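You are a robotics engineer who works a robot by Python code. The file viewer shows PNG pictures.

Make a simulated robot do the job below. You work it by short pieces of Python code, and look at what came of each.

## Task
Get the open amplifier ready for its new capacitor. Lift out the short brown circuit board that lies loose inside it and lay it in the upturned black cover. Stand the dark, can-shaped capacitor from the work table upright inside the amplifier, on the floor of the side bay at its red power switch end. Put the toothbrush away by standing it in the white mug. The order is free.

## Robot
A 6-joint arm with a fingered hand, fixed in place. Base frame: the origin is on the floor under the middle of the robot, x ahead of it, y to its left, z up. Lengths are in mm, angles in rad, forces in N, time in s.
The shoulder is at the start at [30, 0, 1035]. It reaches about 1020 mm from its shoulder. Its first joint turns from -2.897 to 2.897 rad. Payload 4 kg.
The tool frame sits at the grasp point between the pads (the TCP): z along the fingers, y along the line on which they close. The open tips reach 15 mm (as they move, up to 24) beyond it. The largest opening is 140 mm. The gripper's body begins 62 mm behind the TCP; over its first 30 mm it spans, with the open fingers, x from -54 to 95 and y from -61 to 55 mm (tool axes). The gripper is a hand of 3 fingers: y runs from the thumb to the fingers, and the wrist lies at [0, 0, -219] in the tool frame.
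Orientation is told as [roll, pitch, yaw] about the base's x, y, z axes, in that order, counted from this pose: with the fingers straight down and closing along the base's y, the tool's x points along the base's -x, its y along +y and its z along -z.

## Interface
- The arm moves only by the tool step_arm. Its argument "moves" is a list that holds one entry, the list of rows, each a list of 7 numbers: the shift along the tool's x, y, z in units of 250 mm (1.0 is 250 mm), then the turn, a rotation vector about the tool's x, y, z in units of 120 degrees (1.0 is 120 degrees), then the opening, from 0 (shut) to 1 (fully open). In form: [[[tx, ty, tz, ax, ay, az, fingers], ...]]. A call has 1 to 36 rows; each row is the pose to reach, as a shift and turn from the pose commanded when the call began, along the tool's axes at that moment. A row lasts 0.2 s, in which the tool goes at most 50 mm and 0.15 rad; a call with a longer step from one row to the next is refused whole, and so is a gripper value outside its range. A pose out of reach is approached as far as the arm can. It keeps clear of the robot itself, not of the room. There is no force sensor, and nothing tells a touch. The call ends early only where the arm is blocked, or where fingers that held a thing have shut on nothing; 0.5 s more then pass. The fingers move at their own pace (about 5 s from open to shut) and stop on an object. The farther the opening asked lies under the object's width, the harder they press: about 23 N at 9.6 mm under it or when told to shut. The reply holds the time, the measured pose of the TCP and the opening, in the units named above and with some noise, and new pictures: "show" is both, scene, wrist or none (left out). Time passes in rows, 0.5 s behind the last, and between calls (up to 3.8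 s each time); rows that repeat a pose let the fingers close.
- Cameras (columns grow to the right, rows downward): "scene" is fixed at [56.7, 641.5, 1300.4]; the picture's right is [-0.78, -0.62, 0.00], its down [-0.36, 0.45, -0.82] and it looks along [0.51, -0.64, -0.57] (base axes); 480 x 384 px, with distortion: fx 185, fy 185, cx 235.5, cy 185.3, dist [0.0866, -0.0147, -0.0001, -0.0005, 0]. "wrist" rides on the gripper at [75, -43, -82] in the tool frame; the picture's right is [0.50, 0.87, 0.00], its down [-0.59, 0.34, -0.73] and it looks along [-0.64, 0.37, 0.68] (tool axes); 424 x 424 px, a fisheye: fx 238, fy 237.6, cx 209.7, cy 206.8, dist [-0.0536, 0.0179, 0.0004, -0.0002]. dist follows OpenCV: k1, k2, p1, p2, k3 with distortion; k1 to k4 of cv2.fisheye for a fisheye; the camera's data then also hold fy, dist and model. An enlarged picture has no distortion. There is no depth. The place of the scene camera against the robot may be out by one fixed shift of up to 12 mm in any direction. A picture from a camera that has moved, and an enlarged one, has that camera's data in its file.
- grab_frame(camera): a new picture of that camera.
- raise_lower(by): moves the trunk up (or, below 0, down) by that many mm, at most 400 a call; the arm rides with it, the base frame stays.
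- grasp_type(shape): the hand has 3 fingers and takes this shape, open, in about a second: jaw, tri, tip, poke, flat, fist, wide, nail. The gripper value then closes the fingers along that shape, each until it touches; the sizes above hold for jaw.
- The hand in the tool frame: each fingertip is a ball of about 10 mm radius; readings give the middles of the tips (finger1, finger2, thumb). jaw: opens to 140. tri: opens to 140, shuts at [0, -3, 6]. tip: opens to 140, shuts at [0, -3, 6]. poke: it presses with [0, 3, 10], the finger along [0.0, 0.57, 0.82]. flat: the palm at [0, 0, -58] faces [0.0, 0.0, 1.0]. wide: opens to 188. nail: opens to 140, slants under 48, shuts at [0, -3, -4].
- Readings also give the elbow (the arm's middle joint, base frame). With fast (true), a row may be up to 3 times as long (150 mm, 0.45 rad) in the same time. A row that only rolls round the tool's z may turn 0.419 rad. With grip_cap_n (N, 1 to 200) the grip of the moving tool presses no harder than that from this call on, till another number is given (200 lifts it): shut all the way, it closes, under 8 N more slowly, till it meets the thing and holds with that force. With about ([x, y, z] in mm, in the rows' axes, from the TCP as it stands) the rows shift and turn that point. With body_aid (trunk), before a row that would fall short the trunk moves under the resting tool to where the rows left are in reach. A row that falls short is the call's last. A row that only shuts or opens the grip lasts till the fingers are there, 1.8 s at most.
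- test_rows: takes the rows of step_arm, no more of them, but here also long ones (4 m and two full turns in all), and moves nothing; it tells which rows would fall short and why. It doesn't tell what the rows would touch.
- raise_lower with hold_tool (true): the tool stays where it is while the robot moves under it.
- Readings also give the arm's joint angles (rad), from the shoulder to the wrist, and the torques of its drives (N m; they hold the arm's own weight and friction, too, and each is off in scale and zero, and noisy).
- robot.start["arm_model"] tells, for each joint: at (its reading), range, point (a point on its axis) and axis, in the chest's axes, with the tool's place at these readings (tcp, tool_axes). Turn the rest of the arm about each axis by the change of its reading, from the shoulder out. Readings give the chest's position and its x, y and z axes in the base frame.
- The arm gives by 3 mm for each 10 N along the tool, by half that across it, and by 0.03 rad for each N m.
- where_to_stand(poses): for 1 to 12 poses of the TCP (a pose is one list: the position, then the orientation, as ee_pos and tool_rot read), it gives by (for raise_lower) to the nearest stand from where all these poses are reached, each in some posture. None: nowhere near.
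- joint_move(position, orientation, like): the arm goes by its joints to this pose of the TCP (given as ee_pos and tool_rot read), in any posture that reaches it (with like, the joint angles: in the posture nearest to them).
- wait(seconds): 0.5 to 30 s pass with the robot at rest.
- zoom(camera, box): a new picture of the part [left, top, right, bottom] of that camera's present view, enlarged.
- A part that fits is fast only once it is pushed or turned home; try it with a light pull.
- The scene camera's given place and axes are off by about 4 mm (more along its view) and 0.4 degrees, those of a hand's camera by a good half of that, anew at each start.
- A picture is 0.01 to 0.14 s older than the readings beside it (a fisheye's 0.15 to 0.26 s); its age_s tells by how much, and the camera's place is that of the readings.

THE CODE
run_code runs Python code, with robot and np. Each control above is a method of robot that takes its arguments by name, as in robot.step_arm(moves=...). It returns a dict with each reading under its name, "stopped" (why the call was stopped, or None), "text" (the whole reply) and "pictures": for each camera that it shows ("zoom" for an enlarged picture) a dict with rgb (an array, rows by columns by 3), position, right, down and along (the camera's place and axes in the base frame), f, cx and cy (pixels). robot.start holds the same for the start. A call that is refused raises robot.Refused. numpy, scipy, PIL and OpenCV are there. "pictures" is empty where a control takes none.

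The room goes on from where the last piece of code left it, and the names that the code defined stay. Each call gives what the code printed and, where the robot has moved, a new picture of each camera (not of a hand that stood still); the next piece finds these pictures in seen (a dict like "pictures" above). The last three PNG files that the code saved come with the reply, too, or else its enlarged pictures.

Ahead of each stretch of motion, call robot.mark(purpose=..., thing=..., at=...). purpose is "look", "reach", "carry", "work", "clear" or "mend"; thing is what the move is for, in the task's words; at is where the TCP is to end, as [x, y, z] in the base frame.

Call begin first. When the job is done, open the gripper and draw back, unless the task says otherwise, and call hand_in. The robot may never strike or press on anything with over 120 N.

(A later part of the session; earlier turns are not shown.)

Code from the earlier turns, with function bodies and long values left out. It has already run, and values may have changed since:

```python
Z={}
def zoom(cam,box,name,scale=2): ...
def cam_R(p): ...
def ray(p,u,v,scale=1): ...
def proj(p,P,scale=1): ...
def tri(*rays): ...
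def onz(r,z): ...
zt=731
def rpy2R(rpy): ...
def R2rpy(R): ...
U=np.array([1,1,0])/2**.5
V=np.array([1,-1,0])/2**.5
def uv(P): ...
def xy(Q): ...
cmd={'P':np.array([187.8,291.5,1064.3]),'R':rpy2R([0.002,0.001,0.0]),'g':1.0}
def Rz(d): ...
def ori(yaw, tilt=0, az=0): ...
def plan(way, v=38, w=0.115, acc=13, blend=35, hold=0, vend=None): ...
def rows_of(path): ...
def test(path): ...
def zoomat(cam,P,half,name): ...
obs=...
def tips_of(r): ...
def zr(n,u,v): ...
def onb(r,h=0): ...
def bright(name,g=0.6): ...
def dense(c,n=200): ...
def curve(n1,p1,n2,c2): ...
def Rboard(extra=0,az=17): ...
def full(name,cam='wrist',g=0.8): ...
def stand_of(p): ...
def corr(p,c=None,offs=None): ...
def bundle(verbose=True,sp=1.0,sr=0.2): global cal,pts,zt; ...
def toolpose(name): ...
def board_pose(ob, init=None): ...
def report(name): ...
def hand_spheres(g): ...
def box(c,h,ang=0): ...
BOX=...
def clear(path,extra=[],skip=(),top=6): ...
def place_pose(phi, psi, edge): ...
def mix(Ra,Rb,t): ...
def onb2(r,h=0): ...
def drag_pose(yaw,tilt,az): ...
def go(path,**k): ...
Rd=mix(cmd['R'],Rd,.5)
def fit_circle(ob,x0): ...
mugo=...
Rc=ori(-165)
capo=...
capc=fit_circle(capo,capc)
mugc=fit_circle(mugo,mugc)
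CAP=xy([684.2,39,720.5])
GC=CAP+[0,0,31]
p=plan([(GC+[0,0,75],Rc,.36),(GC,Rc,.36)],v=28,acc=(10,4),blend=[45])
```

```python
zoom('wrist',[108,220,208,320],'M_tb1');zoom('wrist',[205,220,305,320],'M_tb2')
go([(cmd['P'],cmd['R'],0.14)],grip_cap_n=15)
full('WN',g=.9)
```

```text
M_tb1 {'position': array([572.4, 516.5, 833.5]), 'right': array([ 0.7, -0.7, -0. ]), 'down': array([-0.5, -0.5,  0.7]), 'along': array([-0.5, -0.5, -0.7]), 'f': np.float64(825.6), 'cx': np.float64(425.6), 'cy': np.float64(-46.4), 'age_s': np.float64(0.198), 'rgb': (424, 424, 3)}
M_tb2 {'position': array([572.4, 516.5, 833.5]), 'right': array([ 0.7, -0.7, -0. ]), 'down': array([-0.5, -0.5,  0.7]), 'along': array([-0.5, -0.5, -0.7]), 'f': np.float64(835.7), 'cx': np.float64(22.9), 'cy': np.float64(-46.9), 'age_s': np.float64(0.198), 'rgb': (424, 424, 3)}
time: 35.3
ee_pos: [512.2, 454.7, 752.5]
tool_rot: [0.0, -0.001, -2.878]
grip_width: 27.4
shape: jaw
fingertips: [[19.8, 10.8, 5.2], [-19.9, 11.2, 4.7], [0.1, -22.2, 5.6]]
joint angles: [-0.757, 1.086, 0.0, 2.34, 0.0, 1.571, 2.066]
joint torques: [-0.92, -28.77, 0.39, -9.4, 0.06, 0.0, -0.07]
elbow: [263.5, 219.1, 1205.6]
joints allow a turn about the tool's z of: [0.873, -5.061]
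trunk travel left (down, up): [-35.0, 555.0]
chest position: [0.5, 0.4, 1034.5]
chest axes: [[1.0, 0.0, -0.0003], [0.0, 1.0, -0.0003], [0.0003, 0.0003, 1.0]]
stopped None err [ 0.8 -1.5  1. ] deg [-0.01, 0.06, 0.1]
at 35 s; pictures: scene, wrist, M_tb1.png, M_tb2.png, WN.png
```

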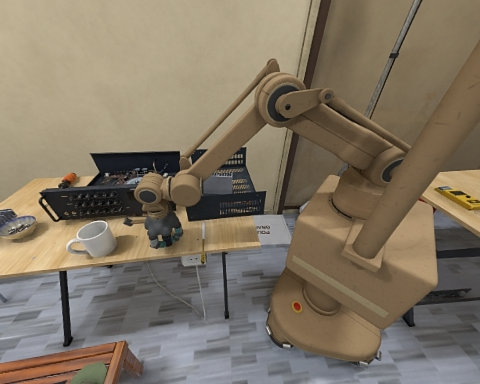

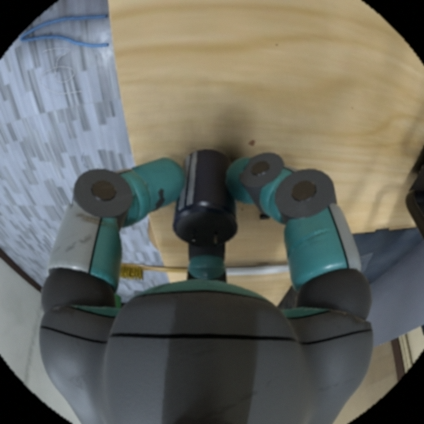

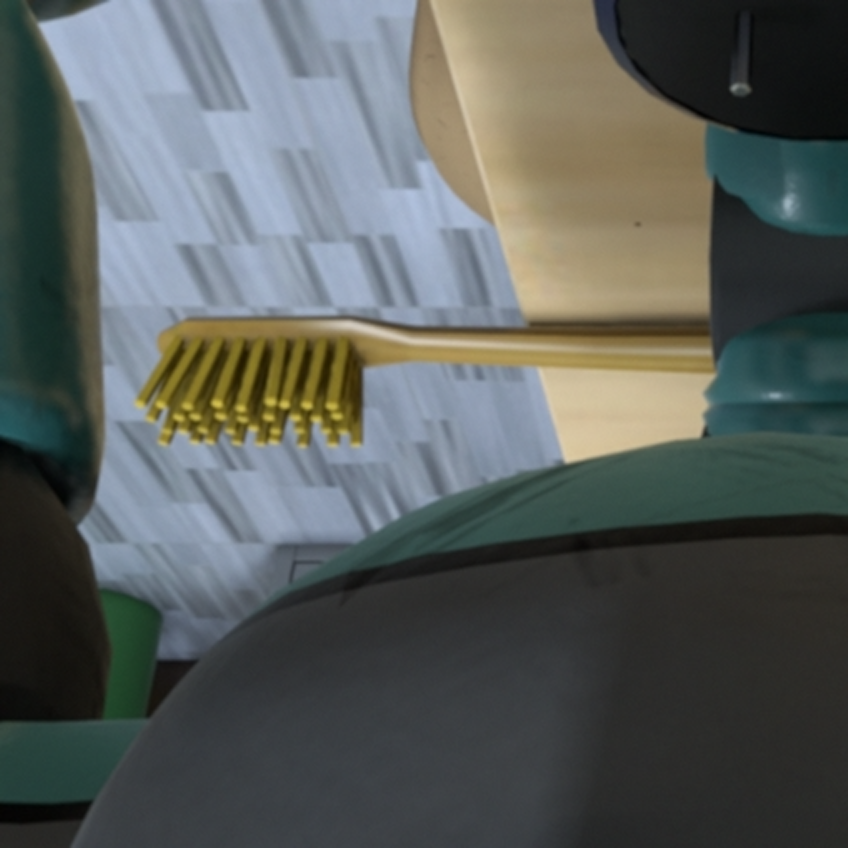

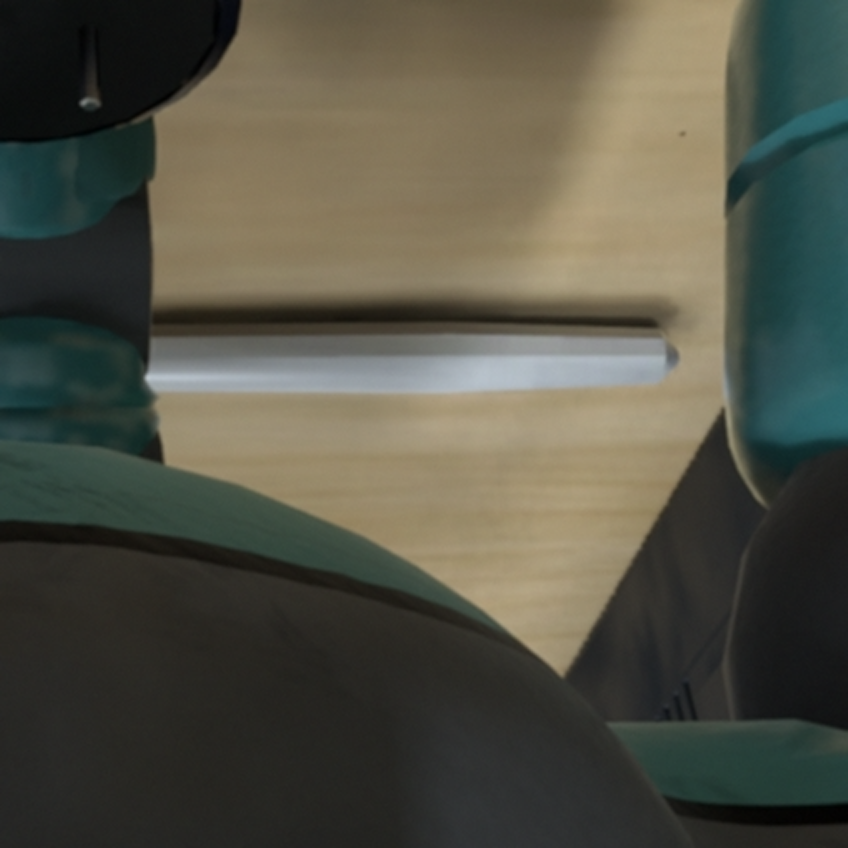

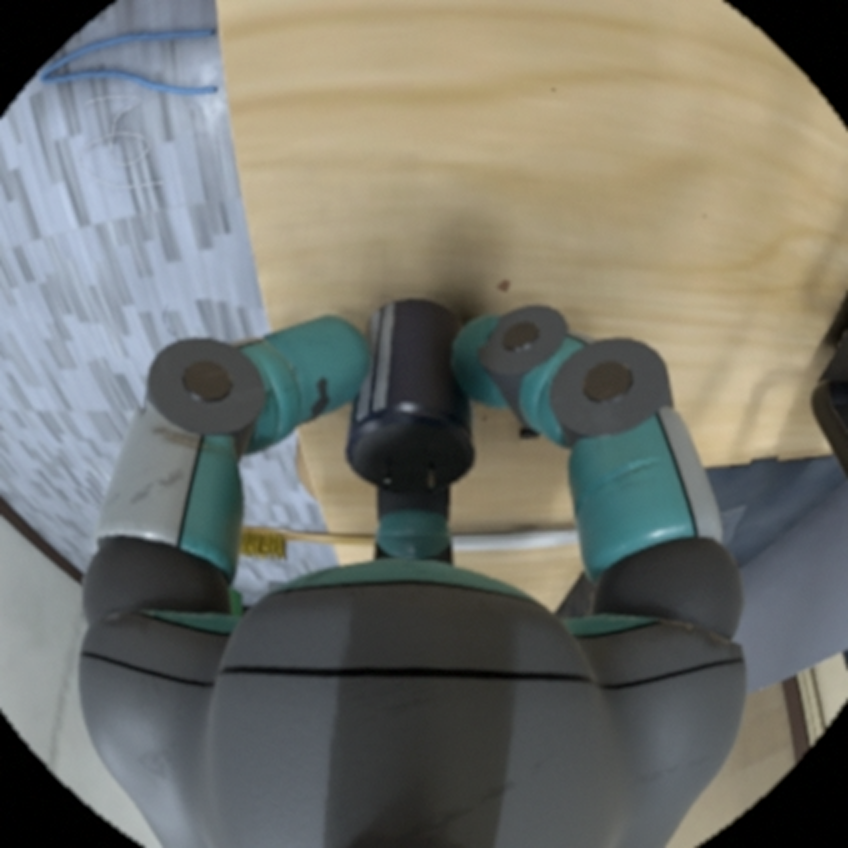

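```python
zoom('wrist',[150,135,265,250],'N_c')
BAY=xy([727,325,732.5]);GB=BAY+[0,0,31]
robot.mark(purpose='carry',thing='dark can-shaped capacitor',at=GB.tolist())
go(plan([(GC+xy([0,3,40]),Rc,.14)],v=16,acc=(5,12)))
zoom('wrist',[150,135,265,250],'O_c')
zoomat('scene',cmd['P'],22,'sO');
```

```text
N_c {'position': array([572.4, 516.6, 833.7]), 'right': array([ 0.7, -0.7, -0. ]), 'down': array([-0.5, -0.5,  0.7]), 'along': array([-0.5, -0.5, -0.7]), 'f': np.float64(825.6), 'cx': np.float64(220.1), 'cy': np.float64(266.5), 'age_s': np.float64(0.199), 'rgb': (424, 424, 3)}
time: 36.5
ee_pos: [513.3, 453.8, 790.6]
tool_rot: [0.0, -0.001, -2.878]
grip_width: 27.4
shape: jaw
fingertips: [[19.8, 10.8, 5.2], [-20.3, 11.0, 4.6], [0.1, -22.2, 5.6]]
joint angles: [-0.754, 1.009, 0.0, 2.279, 0.0, 1.571, 2.063]
joint torques: [-0.38, -28.21, 0.35, -9.79, 0.05, 0.03, -0.09]
elbow: [256.0, 211.6, 1228.7]
joints allow a turn about the tool's z of: [0.873, -5.061]
trunk travel left (down, up): [-35.0, 555.0]
chest position: [0.5, 0.4, 1034.5]
chest axes: [[1.0, 0.0, -0.0003], [0.0, 1.0, -0.0003], [0.0003, 0.0003, 1.0]]
stopped None err [-0.2 -0.3 -0.9] deg [-0.01, 0.06, 0.1]
O_c {'position': array([574.8, 513.5, 872. ]), 'right': array([ 0.7, -0.7,  0. ]), 'down': array([-0.5, -0.5,  0.7]), 'along': array([-0.5, -0.5, -0.7]), 'f': np.float64(825.6), 'cx': np.float64(220.1), 'cy': np.float64(266.5), 'age_s': np.float64(0.2), 'rgb': (424, 424, 3)}
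sO {'position': array([  56.7,  641.5, 1300.4]), 'right': array([-0.8, -0.6,  0. ]), 'down': array([-0.4,  0.4, -0.8]), 'along': array([ 0.5, -0.6, -0.6]), 'f': np.float64(1634.2), 'cx': np.float64(844.8), 'cy': np.float64(-239.1), 'age_s': np.float64(0.125), 'rgb': (384, 480, 3)}
at 37 s; pictures: scene, wrist, N_c.png, O_c.png, sO.png
```

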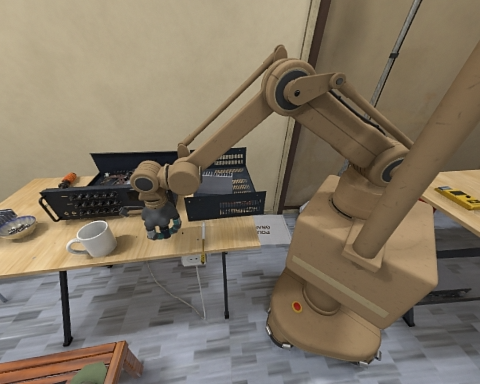

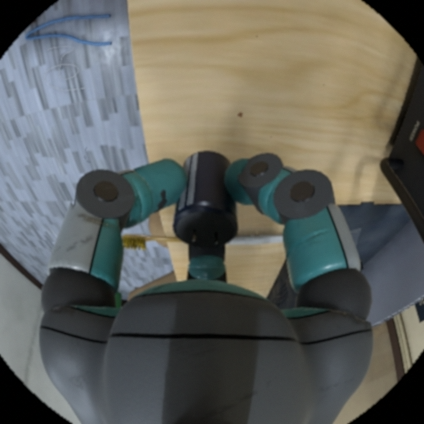

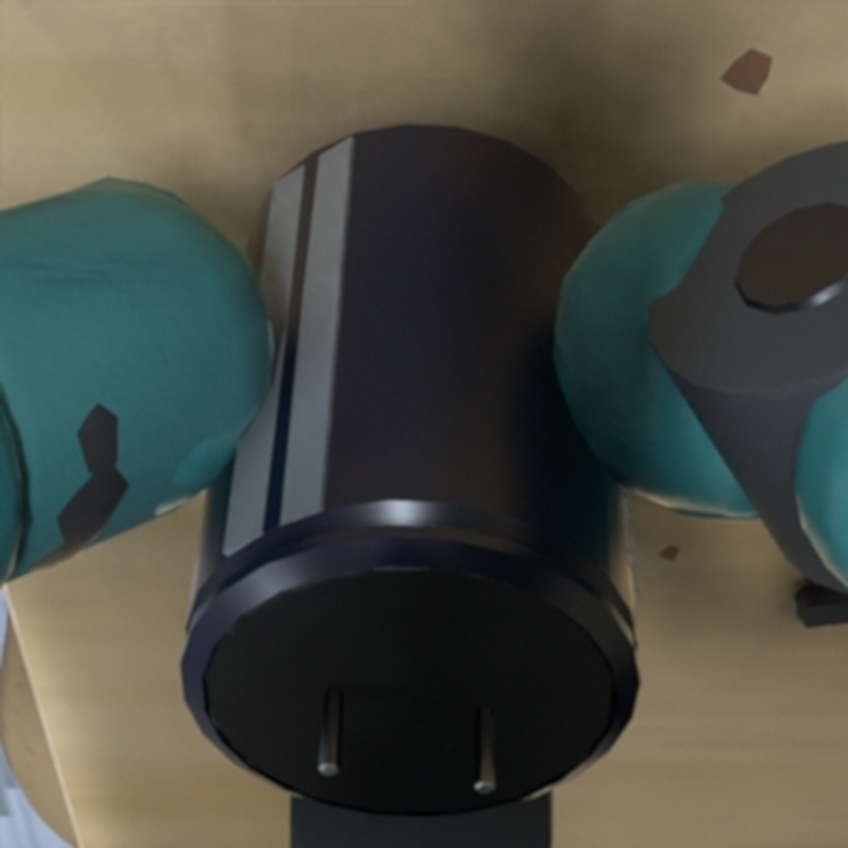

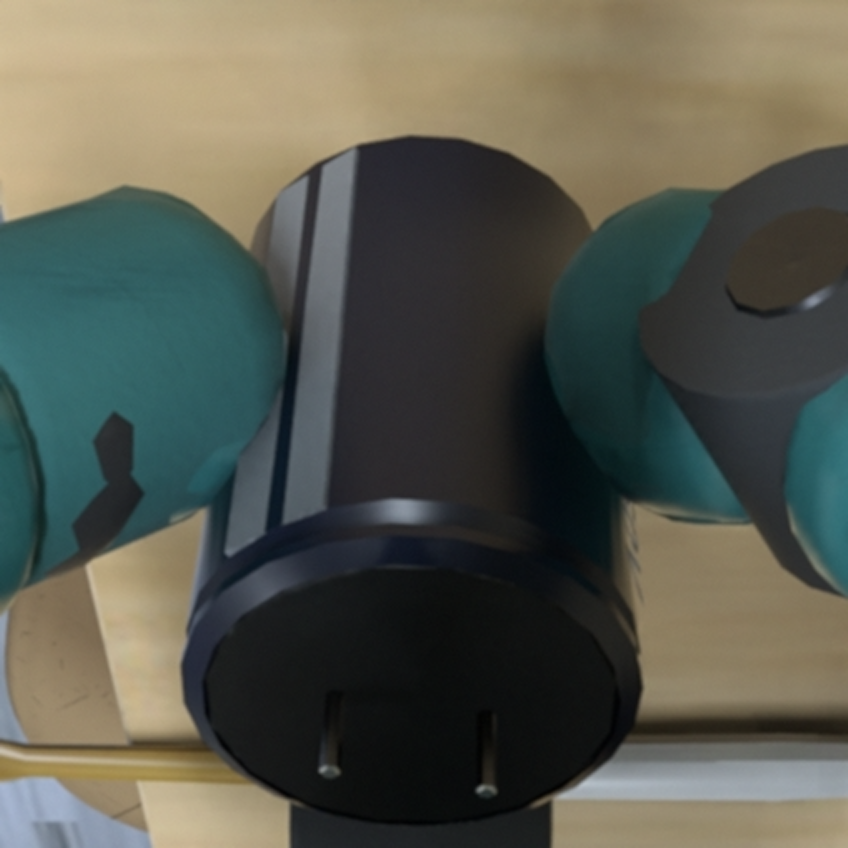

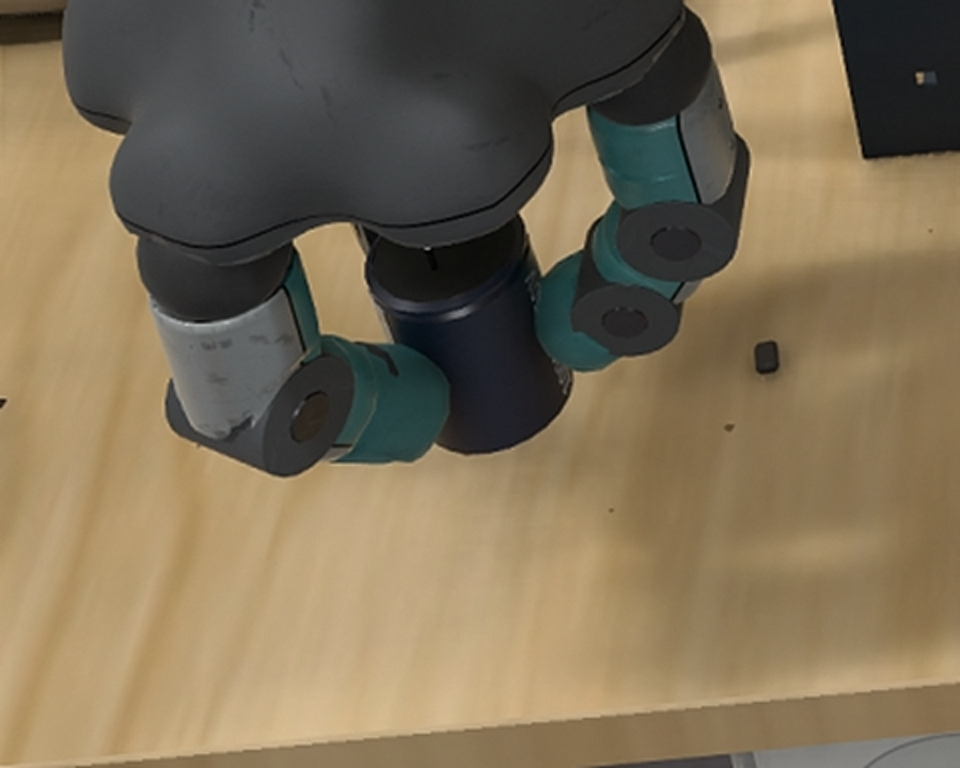

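```python
print('vent',[uv(onz(zr('A_gap',*a),732.5)) for a in [(415,207),(300,294)]],[uv(onz(zr('WF',*a),732.5)) for a in [(390,37),(414,76)]])
print('green board',[uv(onz(zr('A_bay',*a),z)) for a,z in [((429,564),862),((363,424),745)]])
BOX['trafo']=box([862,348,768],[62,62,36]);BOX['ampfloor']=box([905,370,726.5],[220,165,6])
BOX['wire1']=box([741,264,780],[20,3,14],43);BOX['wire2']=box([772,306,752],[34,3,17],58)
BAY=xy([728,338,732.5]);GB=BAY+[0,0,31];Rb=ori(-118)
csph=[('cap',np.array([0,0,z]),16) for z in(-3,8,17)]
p=plan([(xy([688,70,935]),mix(Rc,Rb,.25),.14),(xy([722,335,935]),Rb,.14),(GB+[0,0,70],Rb,.14),(GB+[0,0,14],Rb,.14)],v=34,acc=(11,6),blend=[80,60,25])
test(p);clear(p,csph,top=10);clear([(GB,Rb,.27)],top=10);test([(GB,Rb,.14)])
```

```text
vent [array([737.9, 349.9, 732.5]), array([737.6, 369.9, 732.5])] [array([710.7, 349.9, 732.5]), array([736.7, 351.3, 732.5])]
green board [array([686.6, 230.3, 862. ]), array([709.7, 225.2, 745. ])]
21 rows: every row is in reach
fingertips at the last pose, as now bent (base frame): [[772.0, 287.0, 772.0], [754.0, 253.0, 773.0], [734.0, 286.0, 772.0]]
[(('cap', 'ampfloor'), (12.0, 20)), (('cam', 'ampfront'), (14.0, 20)), (('dist', 'ampside'), (17.6, 20)), (('knuckle', 'trafo'), (19.7, 20)), (('tip', 'ampside'), (20.2, 20)), (('prox', 'trafo'), (20.2, 20)), (('dist', 'wire2'), (20.4, 20)), (('knuckle', 'wire2'), (20.9, 20)), (('cap', 'table'), (24.0, 20)), (('knuckle', 'ampside'), (24.2, 20))]
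[(('dist', 'ampside'), (4.4, 0)), (('knuckle', 'wire2'), (6.8, 0)), (('knuckle', 'ampside'), (8.7, 0)), (('knuckle', 'trafo'), (10.4, 0)), (('tip', 'ampside'), (11.3, 0)), (('dist', 'wire2'), (11.8, 0)), (('cam', 'ampfront'), (13.5, 0)), (('prox', 'trafo'), (14.2, 0)), (('tip', 'ampfloor'), (15.0, 0)), (('base', 'trafo'), (18.9, 0))]
1 rows: every row is in reach
fingertips at the last pose, as now bent (base frame): [[772.0, 287.0, 758.0], [754.0, 253.0, 759.0], [734.0, 286.0, 758.0]]
at 37 s; pictures: scene, wrist
```

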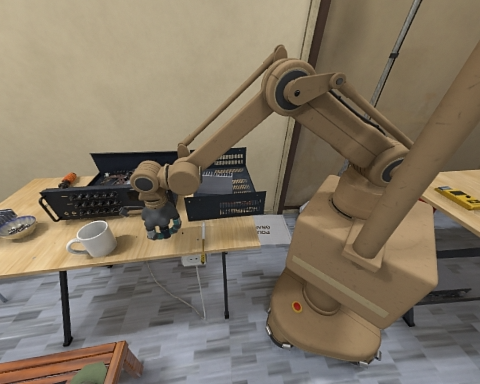

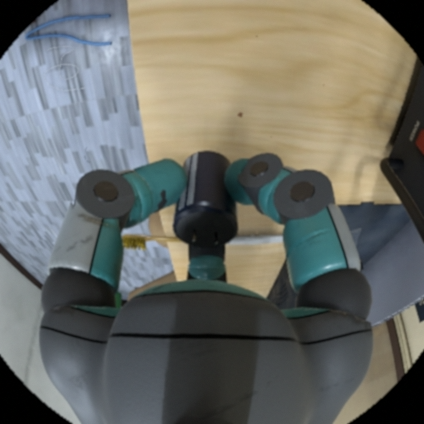

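```python
BAY=xy([730.5,335,732.5]);GB=BAY+[0,0,31];Rb=ori(-120)
p=plan([(xy([688,70,935]),mix(Rc,Rb,.25),.14),(xy([724,335,935]),Rb,.14),(GB+[0,0,70],Rb,.14),(GB+[0,0,12],Rb,.14)],v=34,acc=(11,6),blend=[80,60,25])
clear(p,csph)
robot.mark(purpose='carry',thing='dark can-shaped capacitor',at=GB.tolist())
go(p)
full('WP',g=.7)
zoom('wrist',[150,135,265,250],'P_c');bright('P_c',.7)
zoomat('scene',cmd['P']+[0,0,30],22,'sP');bright('sP',.7)
```

```text
[(('cap', 'ampfloor'), (10.0, 20)), (('cam', 'ampfront'), (13.1, 20)), (('dist', 'wire2'), (16.9, 20)), (('knuckle', 'trafo'), (17.5, 19)), (('knuckle', 'wire2'), (17.6, 20)), (('prox', 'trafo'), (17.6, 20))]
time: 41.1
ee_pos: [752.7, 276.9, 775.7]
tool_rot: [0.003, -0.004, -2.094]
grip_width: 27.6
shape: jaw
fingertips: [[19.8, 10.8, 5.2], [-20.3, 11.0, 4.6], [0.2, -21.7, 4.4]]
joint angles: [-0.367, 1.379, 0.0, 1.902, -0.005, 1.571, 0.89]
joint torques: [-0.72, -33.86, 0.51, -11.47, 0.04, 0.07, -0.08]
elbow: [361.6, 127.0, 1101.7]
joints allow a turn about the tool's z of: [2.094, -3.84]
trunk travel left (down, up): [-35.0, 555.0]
chest position: [0.6, 0.3, 1034.5]
chest axes: [[1.0, 0.0, -0.0004], [0.0, 1.0, -0.0002], [0.0004, 0.0002, 1.0]]
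stopped None err [-0.7 -2.8  0.2] deg [-0.28, -0.03, 0.02]
P_c {'position': array([754.5, 364. , 856.2]), 'right': array([1., 0., 0.]), 'down': array([-0. , -0.7,  0.7]), 'along': array([ 0. , -0.7, -0.7]), 'f': np.float64(825.6), 'cx': np.float64(220.1), 'cy': np.float64(266.5), 'age_s': np.float64(0.204), 'rgb': (424, 424, 3)}
sP {'position': array([  56.7,  641.5, 1300.4]), 'right': array([-0.8, -0.6,  0. ]), 'down': array([-0.4,  0.4, -0.8]), 'along': array([ 0.5, -0.6, -0.6]), 'f': np.float64(1622.6), 'cx': np.float64(834.6), 'cy': np.float64(203.2), 'age_s': np.float64(0.129), 'rgb': (384, 480, 3)}
at 41 s; pictures: scene, wrist, WP.png, P_c.png, sP.png
```

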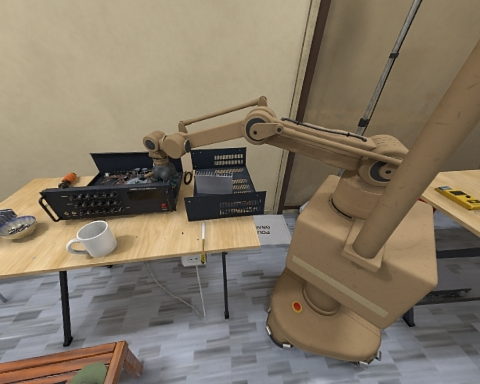

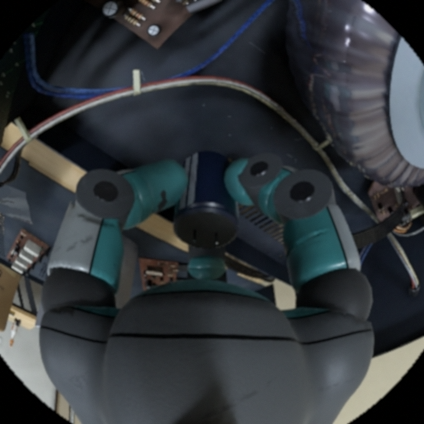

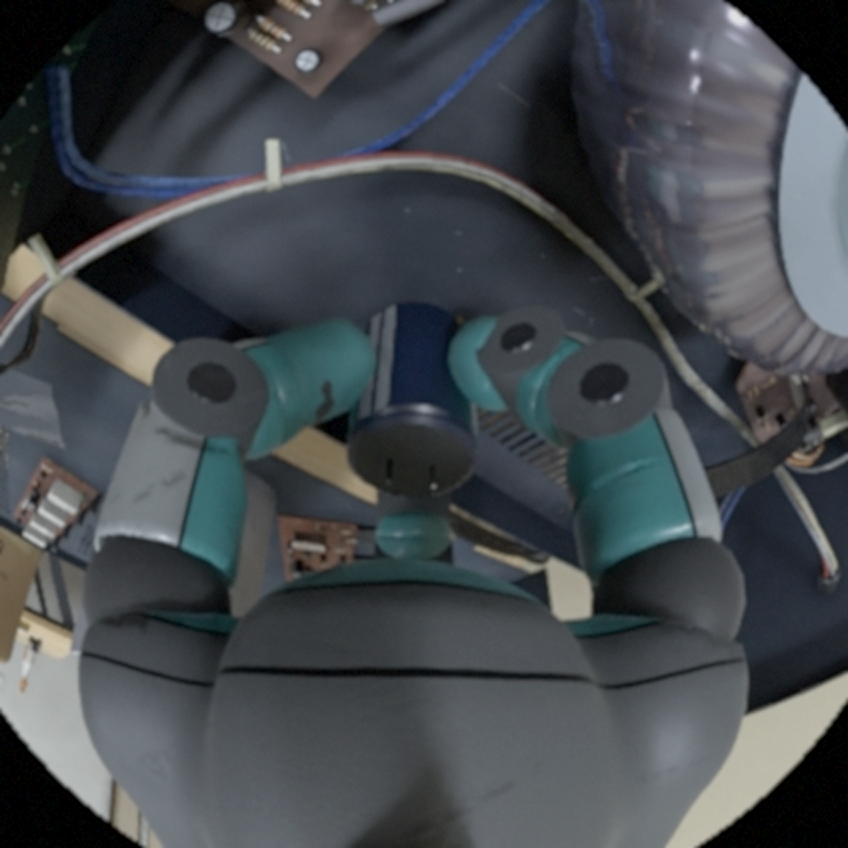

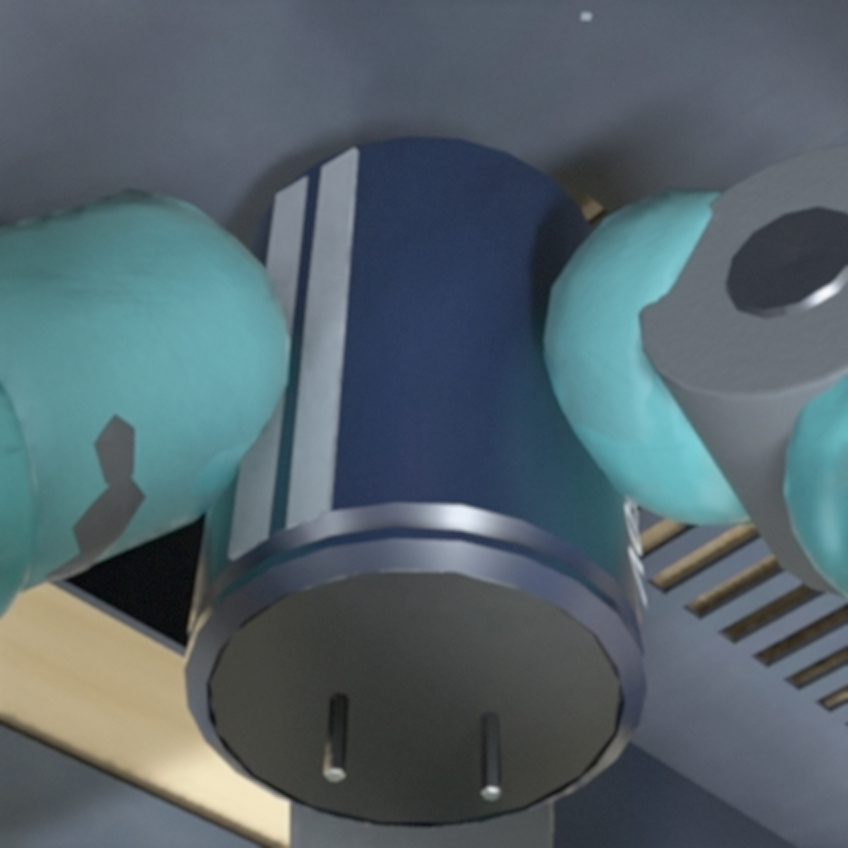

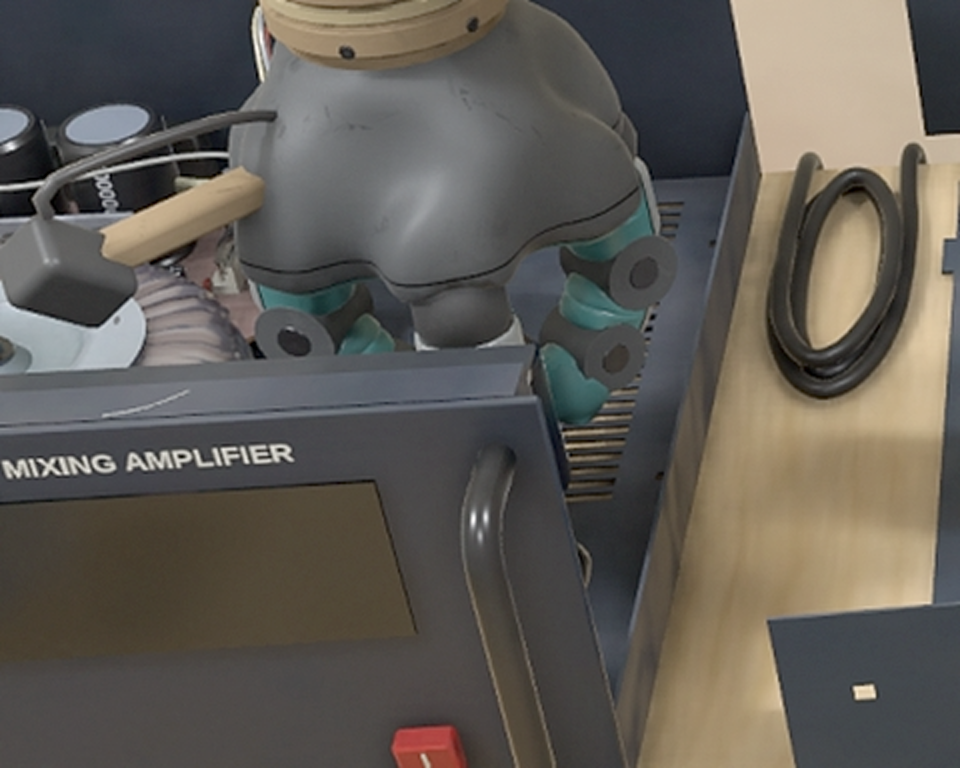

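```python
print(proj(corr(Z['WP']),[pts['fl1'],pts['fl2']],2))
for o in [obs['fl1']+[('WP',408,210)],obs['fl2']+[('WP',459,270)],[('sP',611,499),('WF',390,37)],[('sP',611,499),('WE',413,61)]]:
    P_,e=tri(*[zr(*x) for x in o]);print(uv(P_),e)
Pt,Rt=toolpose('P_c')
for nm in('N_c','P_c'):
    Pt,Rt=toolpose(nm)
    a={'N_c':[(425,125),(329,769),(485,787)],'P_c':[(425,137),(335,774),(491,793)]}[nm]
    out=[]
    for (u_,v_),z_ in zip(a,(31,-20.5,-20.5)):
        o,d=zr(nm,u_,v_);o=Rt.T@(o-Pt);d=Rt.T@d;out.append(o+d*(z_-o[2])/d[2])
    print(nm,out)
```

```text
[[405.6 213.2]
 [458.7 274.1]]
[753.7 311.6 731.6] [0.4 0.2 0.2 0.2]
[750.4 336.7 731.6] [0.2 0.3 0.4 0.5]
[708.8 350.  732.6] [1.8 1.8]
[708.1 350.6 732.1] [1. 1.]
N_c [array([11.8, -5.9, 31. ]), array([ -3.2,  -4.3, -20.5]), array([  0. ,   5.4, -20.5])]
P_c [array([10.8, -5.4, 31. ]), array([ -3.5,  -3.7, -20.5]), array([ -0.4,   6.1, -20.5])]
at 41 s; pictures: none, as the robot has not moved
```

```python
GB=np.r_[GB[:2],762.6]
go(plan([(GB,Rb,.14)],v=5,acc=(4,1.5)))
zoom('wrist',[150,135,265,250],'Q_c');bright('Q_c',.7)
```

```text
time: 42.2
ee_pos: [753.3, 279.4, 762.9]
tool_rot: [0.003, -0.004, -2.094]
grip_width: 27.6
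shape: jaw
fingertips: [[19.8, 10.8, 5.2], [-20.3, 11.0, 4.6], [0.2, -21.7, 4.4]]
joint angles: [-0.37, 1.405, 0.0, 1.913, -0.005, 1.571, 0.894]
joint torques: [-0.95, -33.73, 0.09, -11.9, 0.04, 0.01, -0.07]
elbow: [365.7, 131.1, 1093.4]
joints allow a turn about the tool's z of: [2.094, -3.84]
trunk travel left (down, up): [-35.0, 555.0]
chest position: [0.6, 0.3, 1034.5]
chest axes: [[1.0, 0.0, -0.0004], [0.0, 1.0, -0.0002], [0.0004, 0.0002, 1.0]]
stopped None err [-0.1 -0.3  0.3] deg [-0.28, -0.03, 0.02]
Q_c {'position': array([753.8, 366.6, 844. ]), 'right': array([ 1., -0.,  0.]), 'down': array([-0. , -0.7,  0.7]), 'along': array([-0. , -0.7, -0.7]), 'f': np.float64(825.6), 'cx': np.float64(220.1), 'cy': np.float64(266.5), 'age_s': np.float64(0.205), 'rgb': (424, 424, 3)}
at 42 s; pictures: scene, wrist, Q_c.png
```

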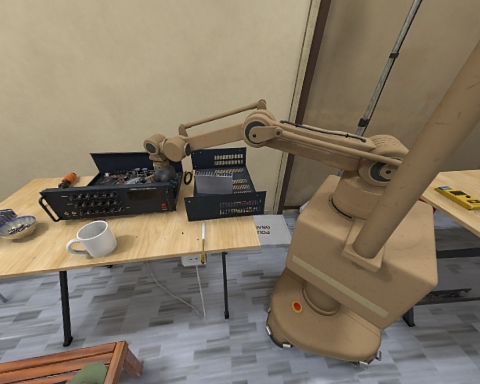

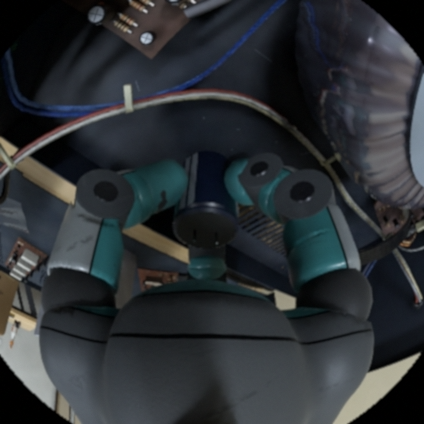

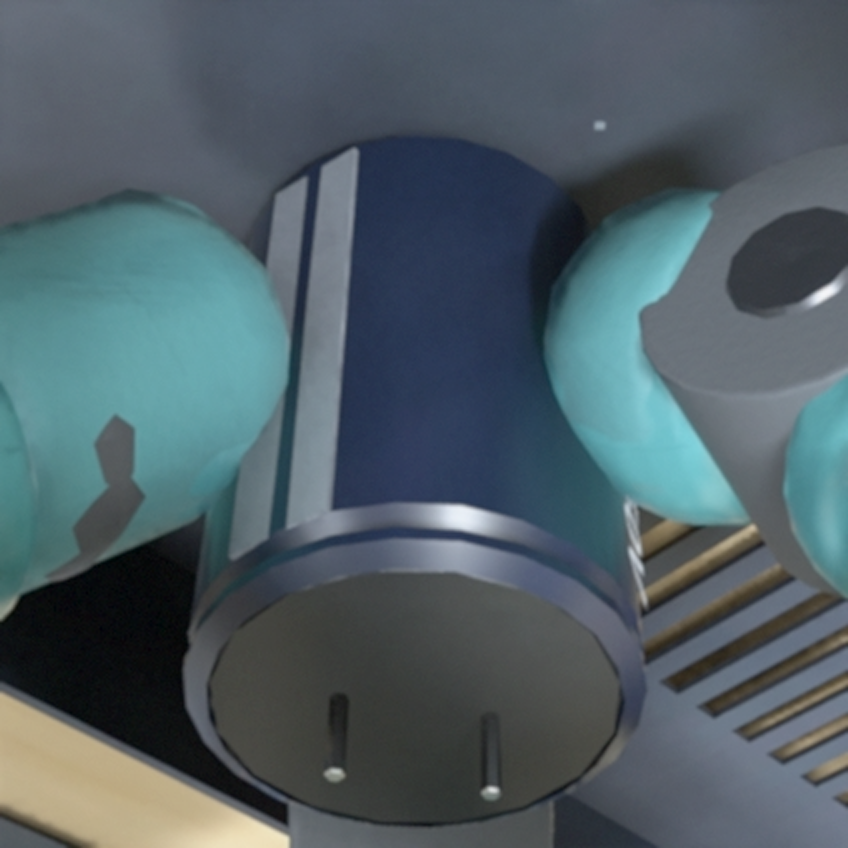

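```python
P_,e=tri(*[zr(*x) for x in obs['fl2']+[('Q_c',600,126)]]);print(uv(P_),e)
GB=np.r_[GB[:2],761.0]
go([(GB,Rb,.14)])
zoom('wrist',[150,135,265,250],'R_c');bright('R_c',.7)
```

```text
[750.3 336.7 731.7] [0.2 0.2 0.4 0.5]
time: 42.7
ee_pos: [753.2, 279.2, 762.5]
tool_rot: [0.003, -0.004, -2.094]
grip_width: 27.4
shape: jaw
fingertips: [[19.8, 10.8, 5.2], [-20.3, 11.0, 4.6], [0.2, -21.7, 4.4]]
joint angles: [-0.37, 1.407, 0.0, 1.913, -0.003, 1.573, 0.894]
joint torques: [-0.69, -32.11, 0.37, -10.6, 0.18, -0.05, -0.13]
elbow: [365.7, 131.1, 1093.4]
joints allow a turn about the tool's z of: [2.094, -3.84]
trunk travel left (down, up): [-35.0, 555.0]
chest position: [0.3, 0.1, 1034.5]
chest axes: [[1.0, 0.0, -0.0001], [0.0, 1.0, 0.0], [0.0001, 0.0, 1.0]]
stopped None err [-0.2 -0.5  1.5] deg [-0.28, -0.03, 0.02]
R_c {'position': array([753.7, 366.3, 843.7]), 'right': array([ 1., -0.,  0.]), 'down': array([-0. , -0.7,  0.7]), 'along': array([-0. , -0.7, -0.7]), 'f': np.float64(825.6), 'cx': np.float64(220.1), 'cy': np.float64(266.5), 'age_s': np.float64(0.206), 'rgb': (424, 424, 3)}
at 43 s; pictures: scene, wrist, R_c.png
```

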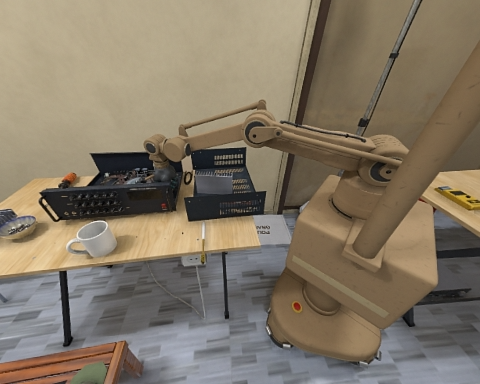

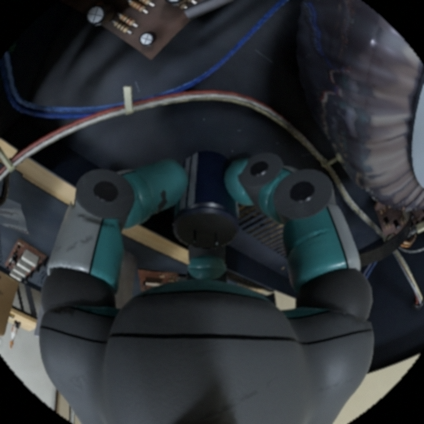

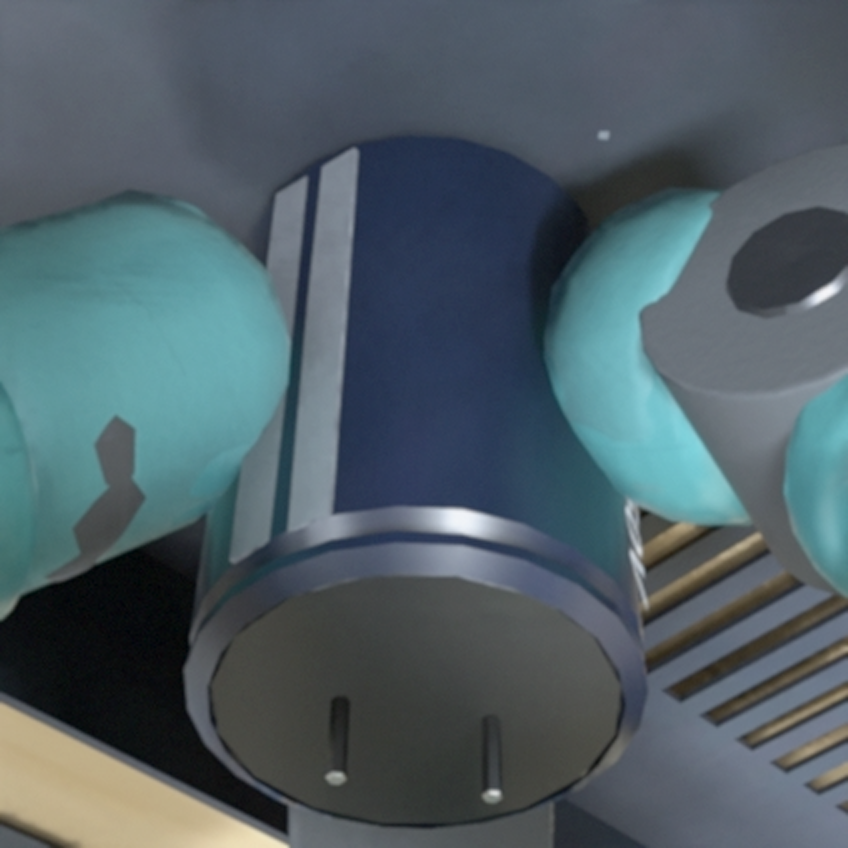

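```python
up=GB+xy([-3,-1,58])
robot.mark(purpose='clear',thing='dark can-shaped capacitor',at=up.tolist())
sv=dict(cmd);cmd['g']=.29
p=[(GB,Rb,.29)]+plan([(GB+[0,0,32],Rb,.29),(up,Rb,.29)],v=20,acc=(5,12),blend=10);cmd.update(sv)
go(p)
full('WS',g=.7)
zoomat('wrist',BAY+[0,0,25],50,'S_c');bright('S_c',.7)
zoomat('scene',xy([557,0,722]),14,'s_tb');
```

```text
time: 45.2
ee_pos: [751.7, 278.6, 819.5]
tool_rot: [0.003, -0.004, -2.094]
grip_width: 40.6
shape: jaw
fingertips: [[27.3, 15.0, 6.4], [-27.1, 15.8, 6.2], [0.6, -30.6, 4.7]]
joint angles: [-0.37, 1.295, 0.0, 1.859, -0.005, 1.571, 0.894]
joint torques: [-0.38, -32.2, 0.39, -12.11, 0.08, 0.16, -0.06]
elbow: [359.5, 123.6, 1135.5]
joints allow a turn about the tool's z of: [2.094, -3.84]
trunk travel left (down, up): [-35.0, 555.0]
chest position: [0.6, 0.3, 1034.5]
chest axes: [[1.0, 0.0, -0.0004], [0.0, 1.0, -0.0002], [0.0004, 0.0002, 1.0]]
stopped None err [1.1 0.4 0.5] deg [-0.28, -0.03, 0.02]
S_c {'position': array([751.6, 364.9, 901.2]), 'right': array([ 1., -0.,  0.]), 'down': array([-0. , -0.7,  0.7]), 'along': array([ 0. , -0.7, -0.7]), 'f': np.float64(866.6), 'cx': np.float64(202.0), 'cy': np.float64(496.1), 'age_s': np.float64(0.208), 'rgb': (424, 424, 3)}
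s_tb {'position': array([  56.7,  641.5, 1300.4]), 'right': array([-0.8, -0.6,  0. ]), 'down': array([-0.4,  0.4, -0.8]), 'along': array([ 0.5, -0.6, -0.6]), 'f': np.float64(2571.8), 'cx': np.float64(664.8), 'cy': np.float64(-748.7), 'age_s': np.float64(0.1), 'rgb': (384, 480, 3)}
at 45 s; pictures: scene, wrist, WS.png, S_c.png, s_tb.png
```

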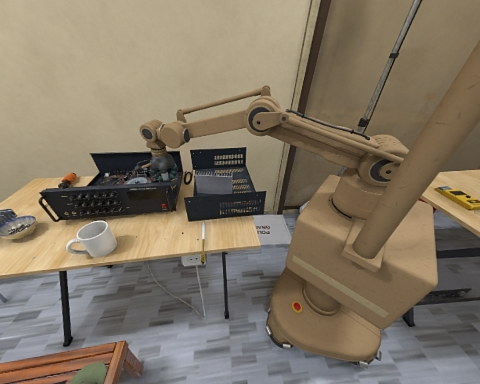

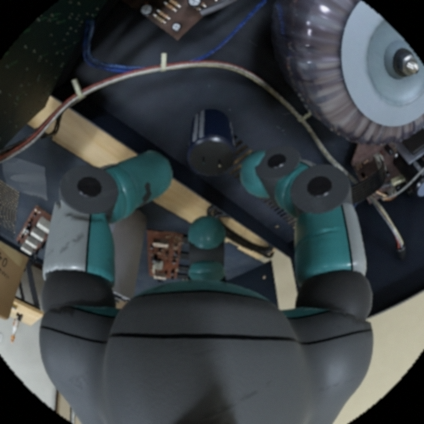

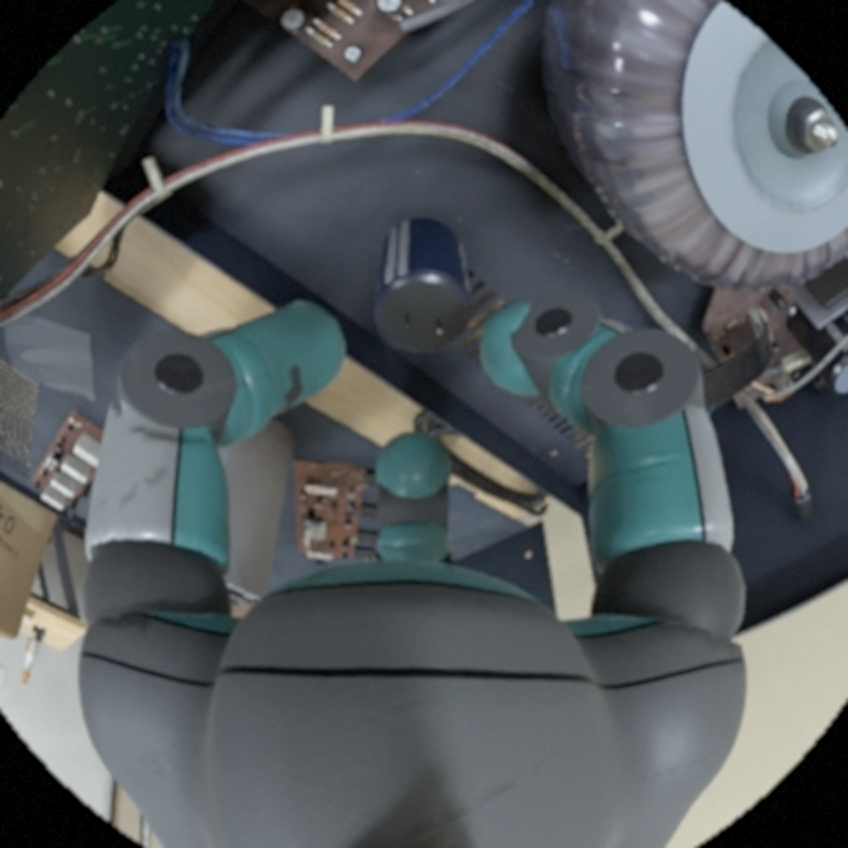

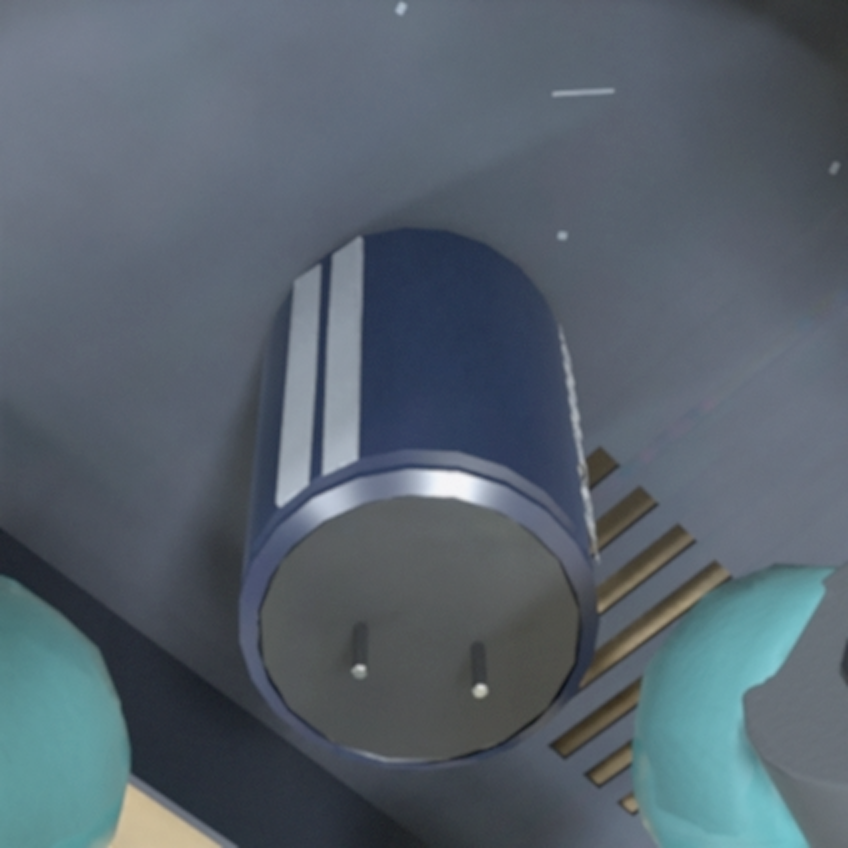

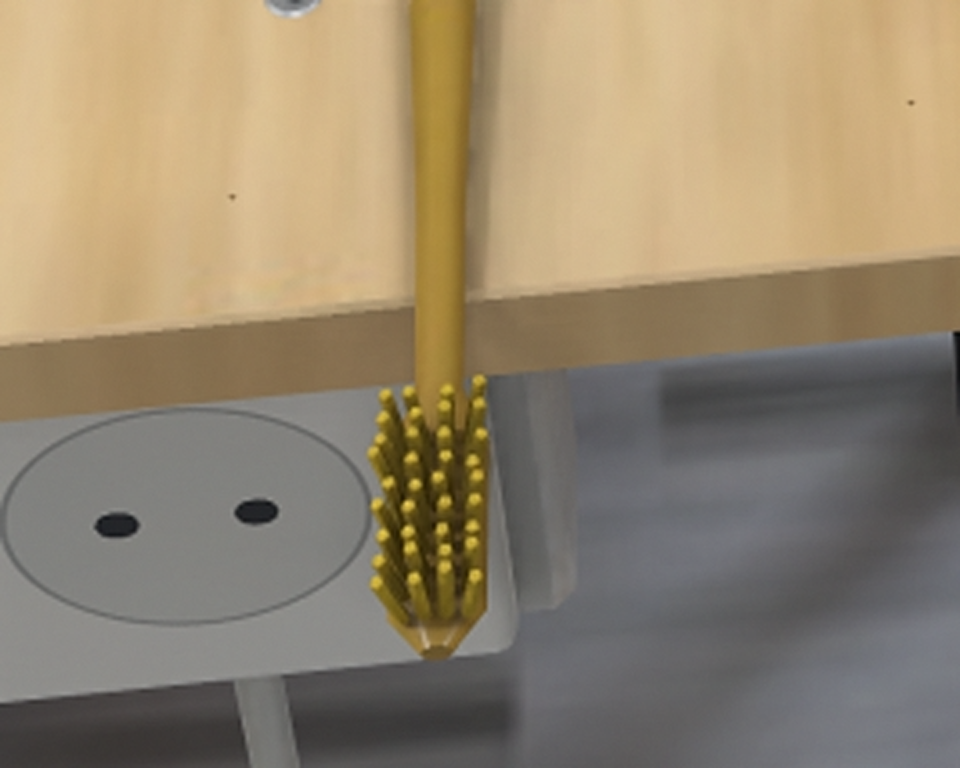

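```python
obs['pin1']+=[('M_tb2',91,103)];obs['pin2']+=[('M_tb1',741,89)]
obs['t_sp7']+=[('M_tb2',682,133)];obs['t_sp8']+=[('M_tb1',637,224),('s_tb',232,197)];obs['t_sp2']+=[('s_tb',911,102)]
obs['t_sp3']+=[('WM',502,281)];obs['chip']+=[('WM',529,428)]
obs['tb_tip']=[('s_tb',436,652),('M_tb1',158,341),('w_cap',679,230)]
obs['tb_end']=[('M_tb2',679,357),('L_tb',752,487),('w_cap',166,354)]
obs['fl1']+=[('S_c',401,8)];obs['fl2']+=[('S_c',562,236)]
bundle(['pin1','pin2','t_sp7','t_sp8','t_sp2','tb_tip','tb_end','fl1','fl2'])
for P_,e in curve('M_tb1',[(400,346),(450,344),(530,347),(620,350),(700,352)],'s_tb',[(441,500),(440,380),(440,200),(442,0)]): print('neck',uv(P_),e[0].round(1))
for P_,e in curve('M_tb2',[(170,358),(400,358),(640,357)],'s_cap',[(634,340),(637,230),(636,120)]): print('handle',uv(P_),e[0].round(1))
def onu(r,u):
    o,d=r;return uv(o+d*(u-o@U)/(d@U))
print('bristles',[onu(zr('M_tb1',*a),561) for a in [(345,340),(335,405),(140,402)]],[onu(zr('M_tb1',*a),551) for a in [(357,442),(163,442)]])
print('edge',[uv(onz(zr('M_tb1',*a),zt)) for a in [(525,320),(565,460)]],[uv(onz(zr('s_tb',*a),zt)) for a in [(0,347),(400,308),(960,257)]])
print('neck w',[uv(onz(zr('s_tb',*a),725)) for a in [(416,330),(464,330),(411,10),(474,10),(385,615),(487,612)]])
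o,d=zr('s_tb',400,383);print('edge bottom',uv(o+d*(-5.5-o@V)/(d@V)))
mugc=fit_circle(mugo,mugc)
print('mug inner',[np.linalg.norm((onz(zr('s_mug',*a),mugc[2]+1)-mugc[:3])[:2]).round(1) for a in [(257,315),(350,189),(535,134),(612,185),(530,299),(340,366)]])
print('cap pins now',[uv(onz(zr('S_c',*a),784)) for a in [(359,671),(480,690)]],uv(onz(zr('S_c',420,229),732.5)))
```

```text
cost 32.8 cal [-1.13, 9.1, -3.63, -0.47, 0.4, -0.19, 1.65, -0.52, -0.03, 0.16, 0.1, 0.13, -0.04, -0.13] zt 719.8 1.0
   [ 578.5  234.4 1007.2] [-0.14, -0.52, -1.0, 0.2, 0.02, 0.05] [-1.1 -0.3  0. ]
   [714.6 206.7 866. ] [-0.02, 0.11, 0.0, 0.01, -0.04, -0.04] [ 0.1 -0.   0.1]
   [ 113.1  248.6 1144.6] [0.47, -0.25, 0.36, -0.04, -0.06, 0.07] [-0.1  0.5 -0.4]
   [718.2 217.9 837.7] [-0.0, -0.0, 0.0, -0.0, -0.0, 0.0] [-0. -0. -0.]
   [717.4 218.2 858.5] [-0.0, 0.0, -0.0, 0.0, 0.0, -0.0] [-0. -0.  0.]
   [702.  205.6 964.3] [-0.0, -0.0, 0.0, -0.0, -0.0, -0.0] [-0. -0. -0.]
   [694.6  85.6 875.4] [0.65, -0.58, 0.4, 0.05, 0.12, -0.09] [ 0.8  0.4 -0.3]
   [711.  150.7 856.3] [0.0, 0.0, -0.0, 0.0, 0.0, 0.0] [ 0.  0. -0.]
   [692.1  86.5 840.6] [0.0, -0.0, -0.0, -0.0, -0.0, 0.0] [-0.  0. -0.]
   [587.5 447.4 977.9] [1.26, -0.23, -0.09, -0.03, 0.23, 0.03] [ 1.  -0.7 -0.1]
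   [754.5 364.  856.2] [-0.0, 0.0, -0.0, -0.0, -0.0, 0.0] [-0.  0.  0.]
   [572.4 516.6 833.7] [0.32, 1.23, -0.5, -0.03, 0.05, 0.03] [-0.1 -0.6  1.2]
   [753.8 366.6 844. ] [0.0, -0.0, 0.0, 0.0, -0.0, 0.0] [ 0. -0. -0.]
   [751.6 364.9 901.2] [-0.53, -0.49, -0.17, 0.07, -0.06, -0.03] [-0.5  0.5 -0.2]
pin1 [683.9  44.3 771.7] [0.3 0.3 0.1 0.2]
pin2 [685.4  34.4 771.7] [0.4 0.3 0.1 0.2]
t_sp7 [606.6 117.2 719.7] [0.1 0.1 0.2]
t_sp8 [586.6  13.9 719.7] [0.  0.1 0.2 0.1]
t_sp2 [497.1  18.9 719.8] [0.4 0.1 0.3]
tb_tip [558.3 -56.  720.9] [0.2 0.2 0.1]
tb_end [560.1 128.3 724. ] [0.4 0.3 0.2]
fl1 [753.1 311.7 732.2] [0.1 0.1 0.1 0. ]
fl2 [749.8 337.  732.3] [0.1 0.1 0.  0.1]
neck [558.3 -21.8 721.8] 0.0
neck [558.5 -14.7 721.6] 0.1
neck [558.7  -3.5 722.2] 0.0
neck [558.9   9.2 722.8] 0.0
neck [559.1  20.4 723.2] 0.0
handle [559.7  58.7 724. ] 0.1
handle [559.9  90.1 724.1] 0.1
handle [560.8 122.8 724.6] 0.0
bristles [array([561. , -28.8, 722.2]), array([561. , -28.2, 731.9]), array([561. , -54.7, 731.4])] [array([551. , -27.3, 732.5]), array([551. , -54.4, 732.4])]
edge [array([561.9,  -4. , 719.8]), array([517. ,  -4.2, 719.8])] [array([614.6,  -6. , 719.8]), array([564. ,  -5.9, 719.8]), array([491.8,  -6.3, 719.8])]
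neck w [array([561.3, -13.2, 725. ]), array([555.2, -13.9, 725. ]), array([563.3,  37.1, 725. ]), array([554.8,  36.1, 725. ]), array([563.9, -52.8, 725. ]), array([551.6, -53.8, 725. ])]
edge bottom [565.6  -5.5 703.4]
circle [898.5  52.  814.6] 39.8 rms 0.82
mug inner [np.float64(36.1), np.float64(35.2), np.float64(35.0), np.float64(36.3), np.float64(36.2), np.float64(36.9)]
cap pins now [array([726.8, 332.8, 784. ]), array([732.5, 341.3, 784. ])] [740.6 326.7 732.5]
at 45 s; pictures: none, as the robot has not moved
```

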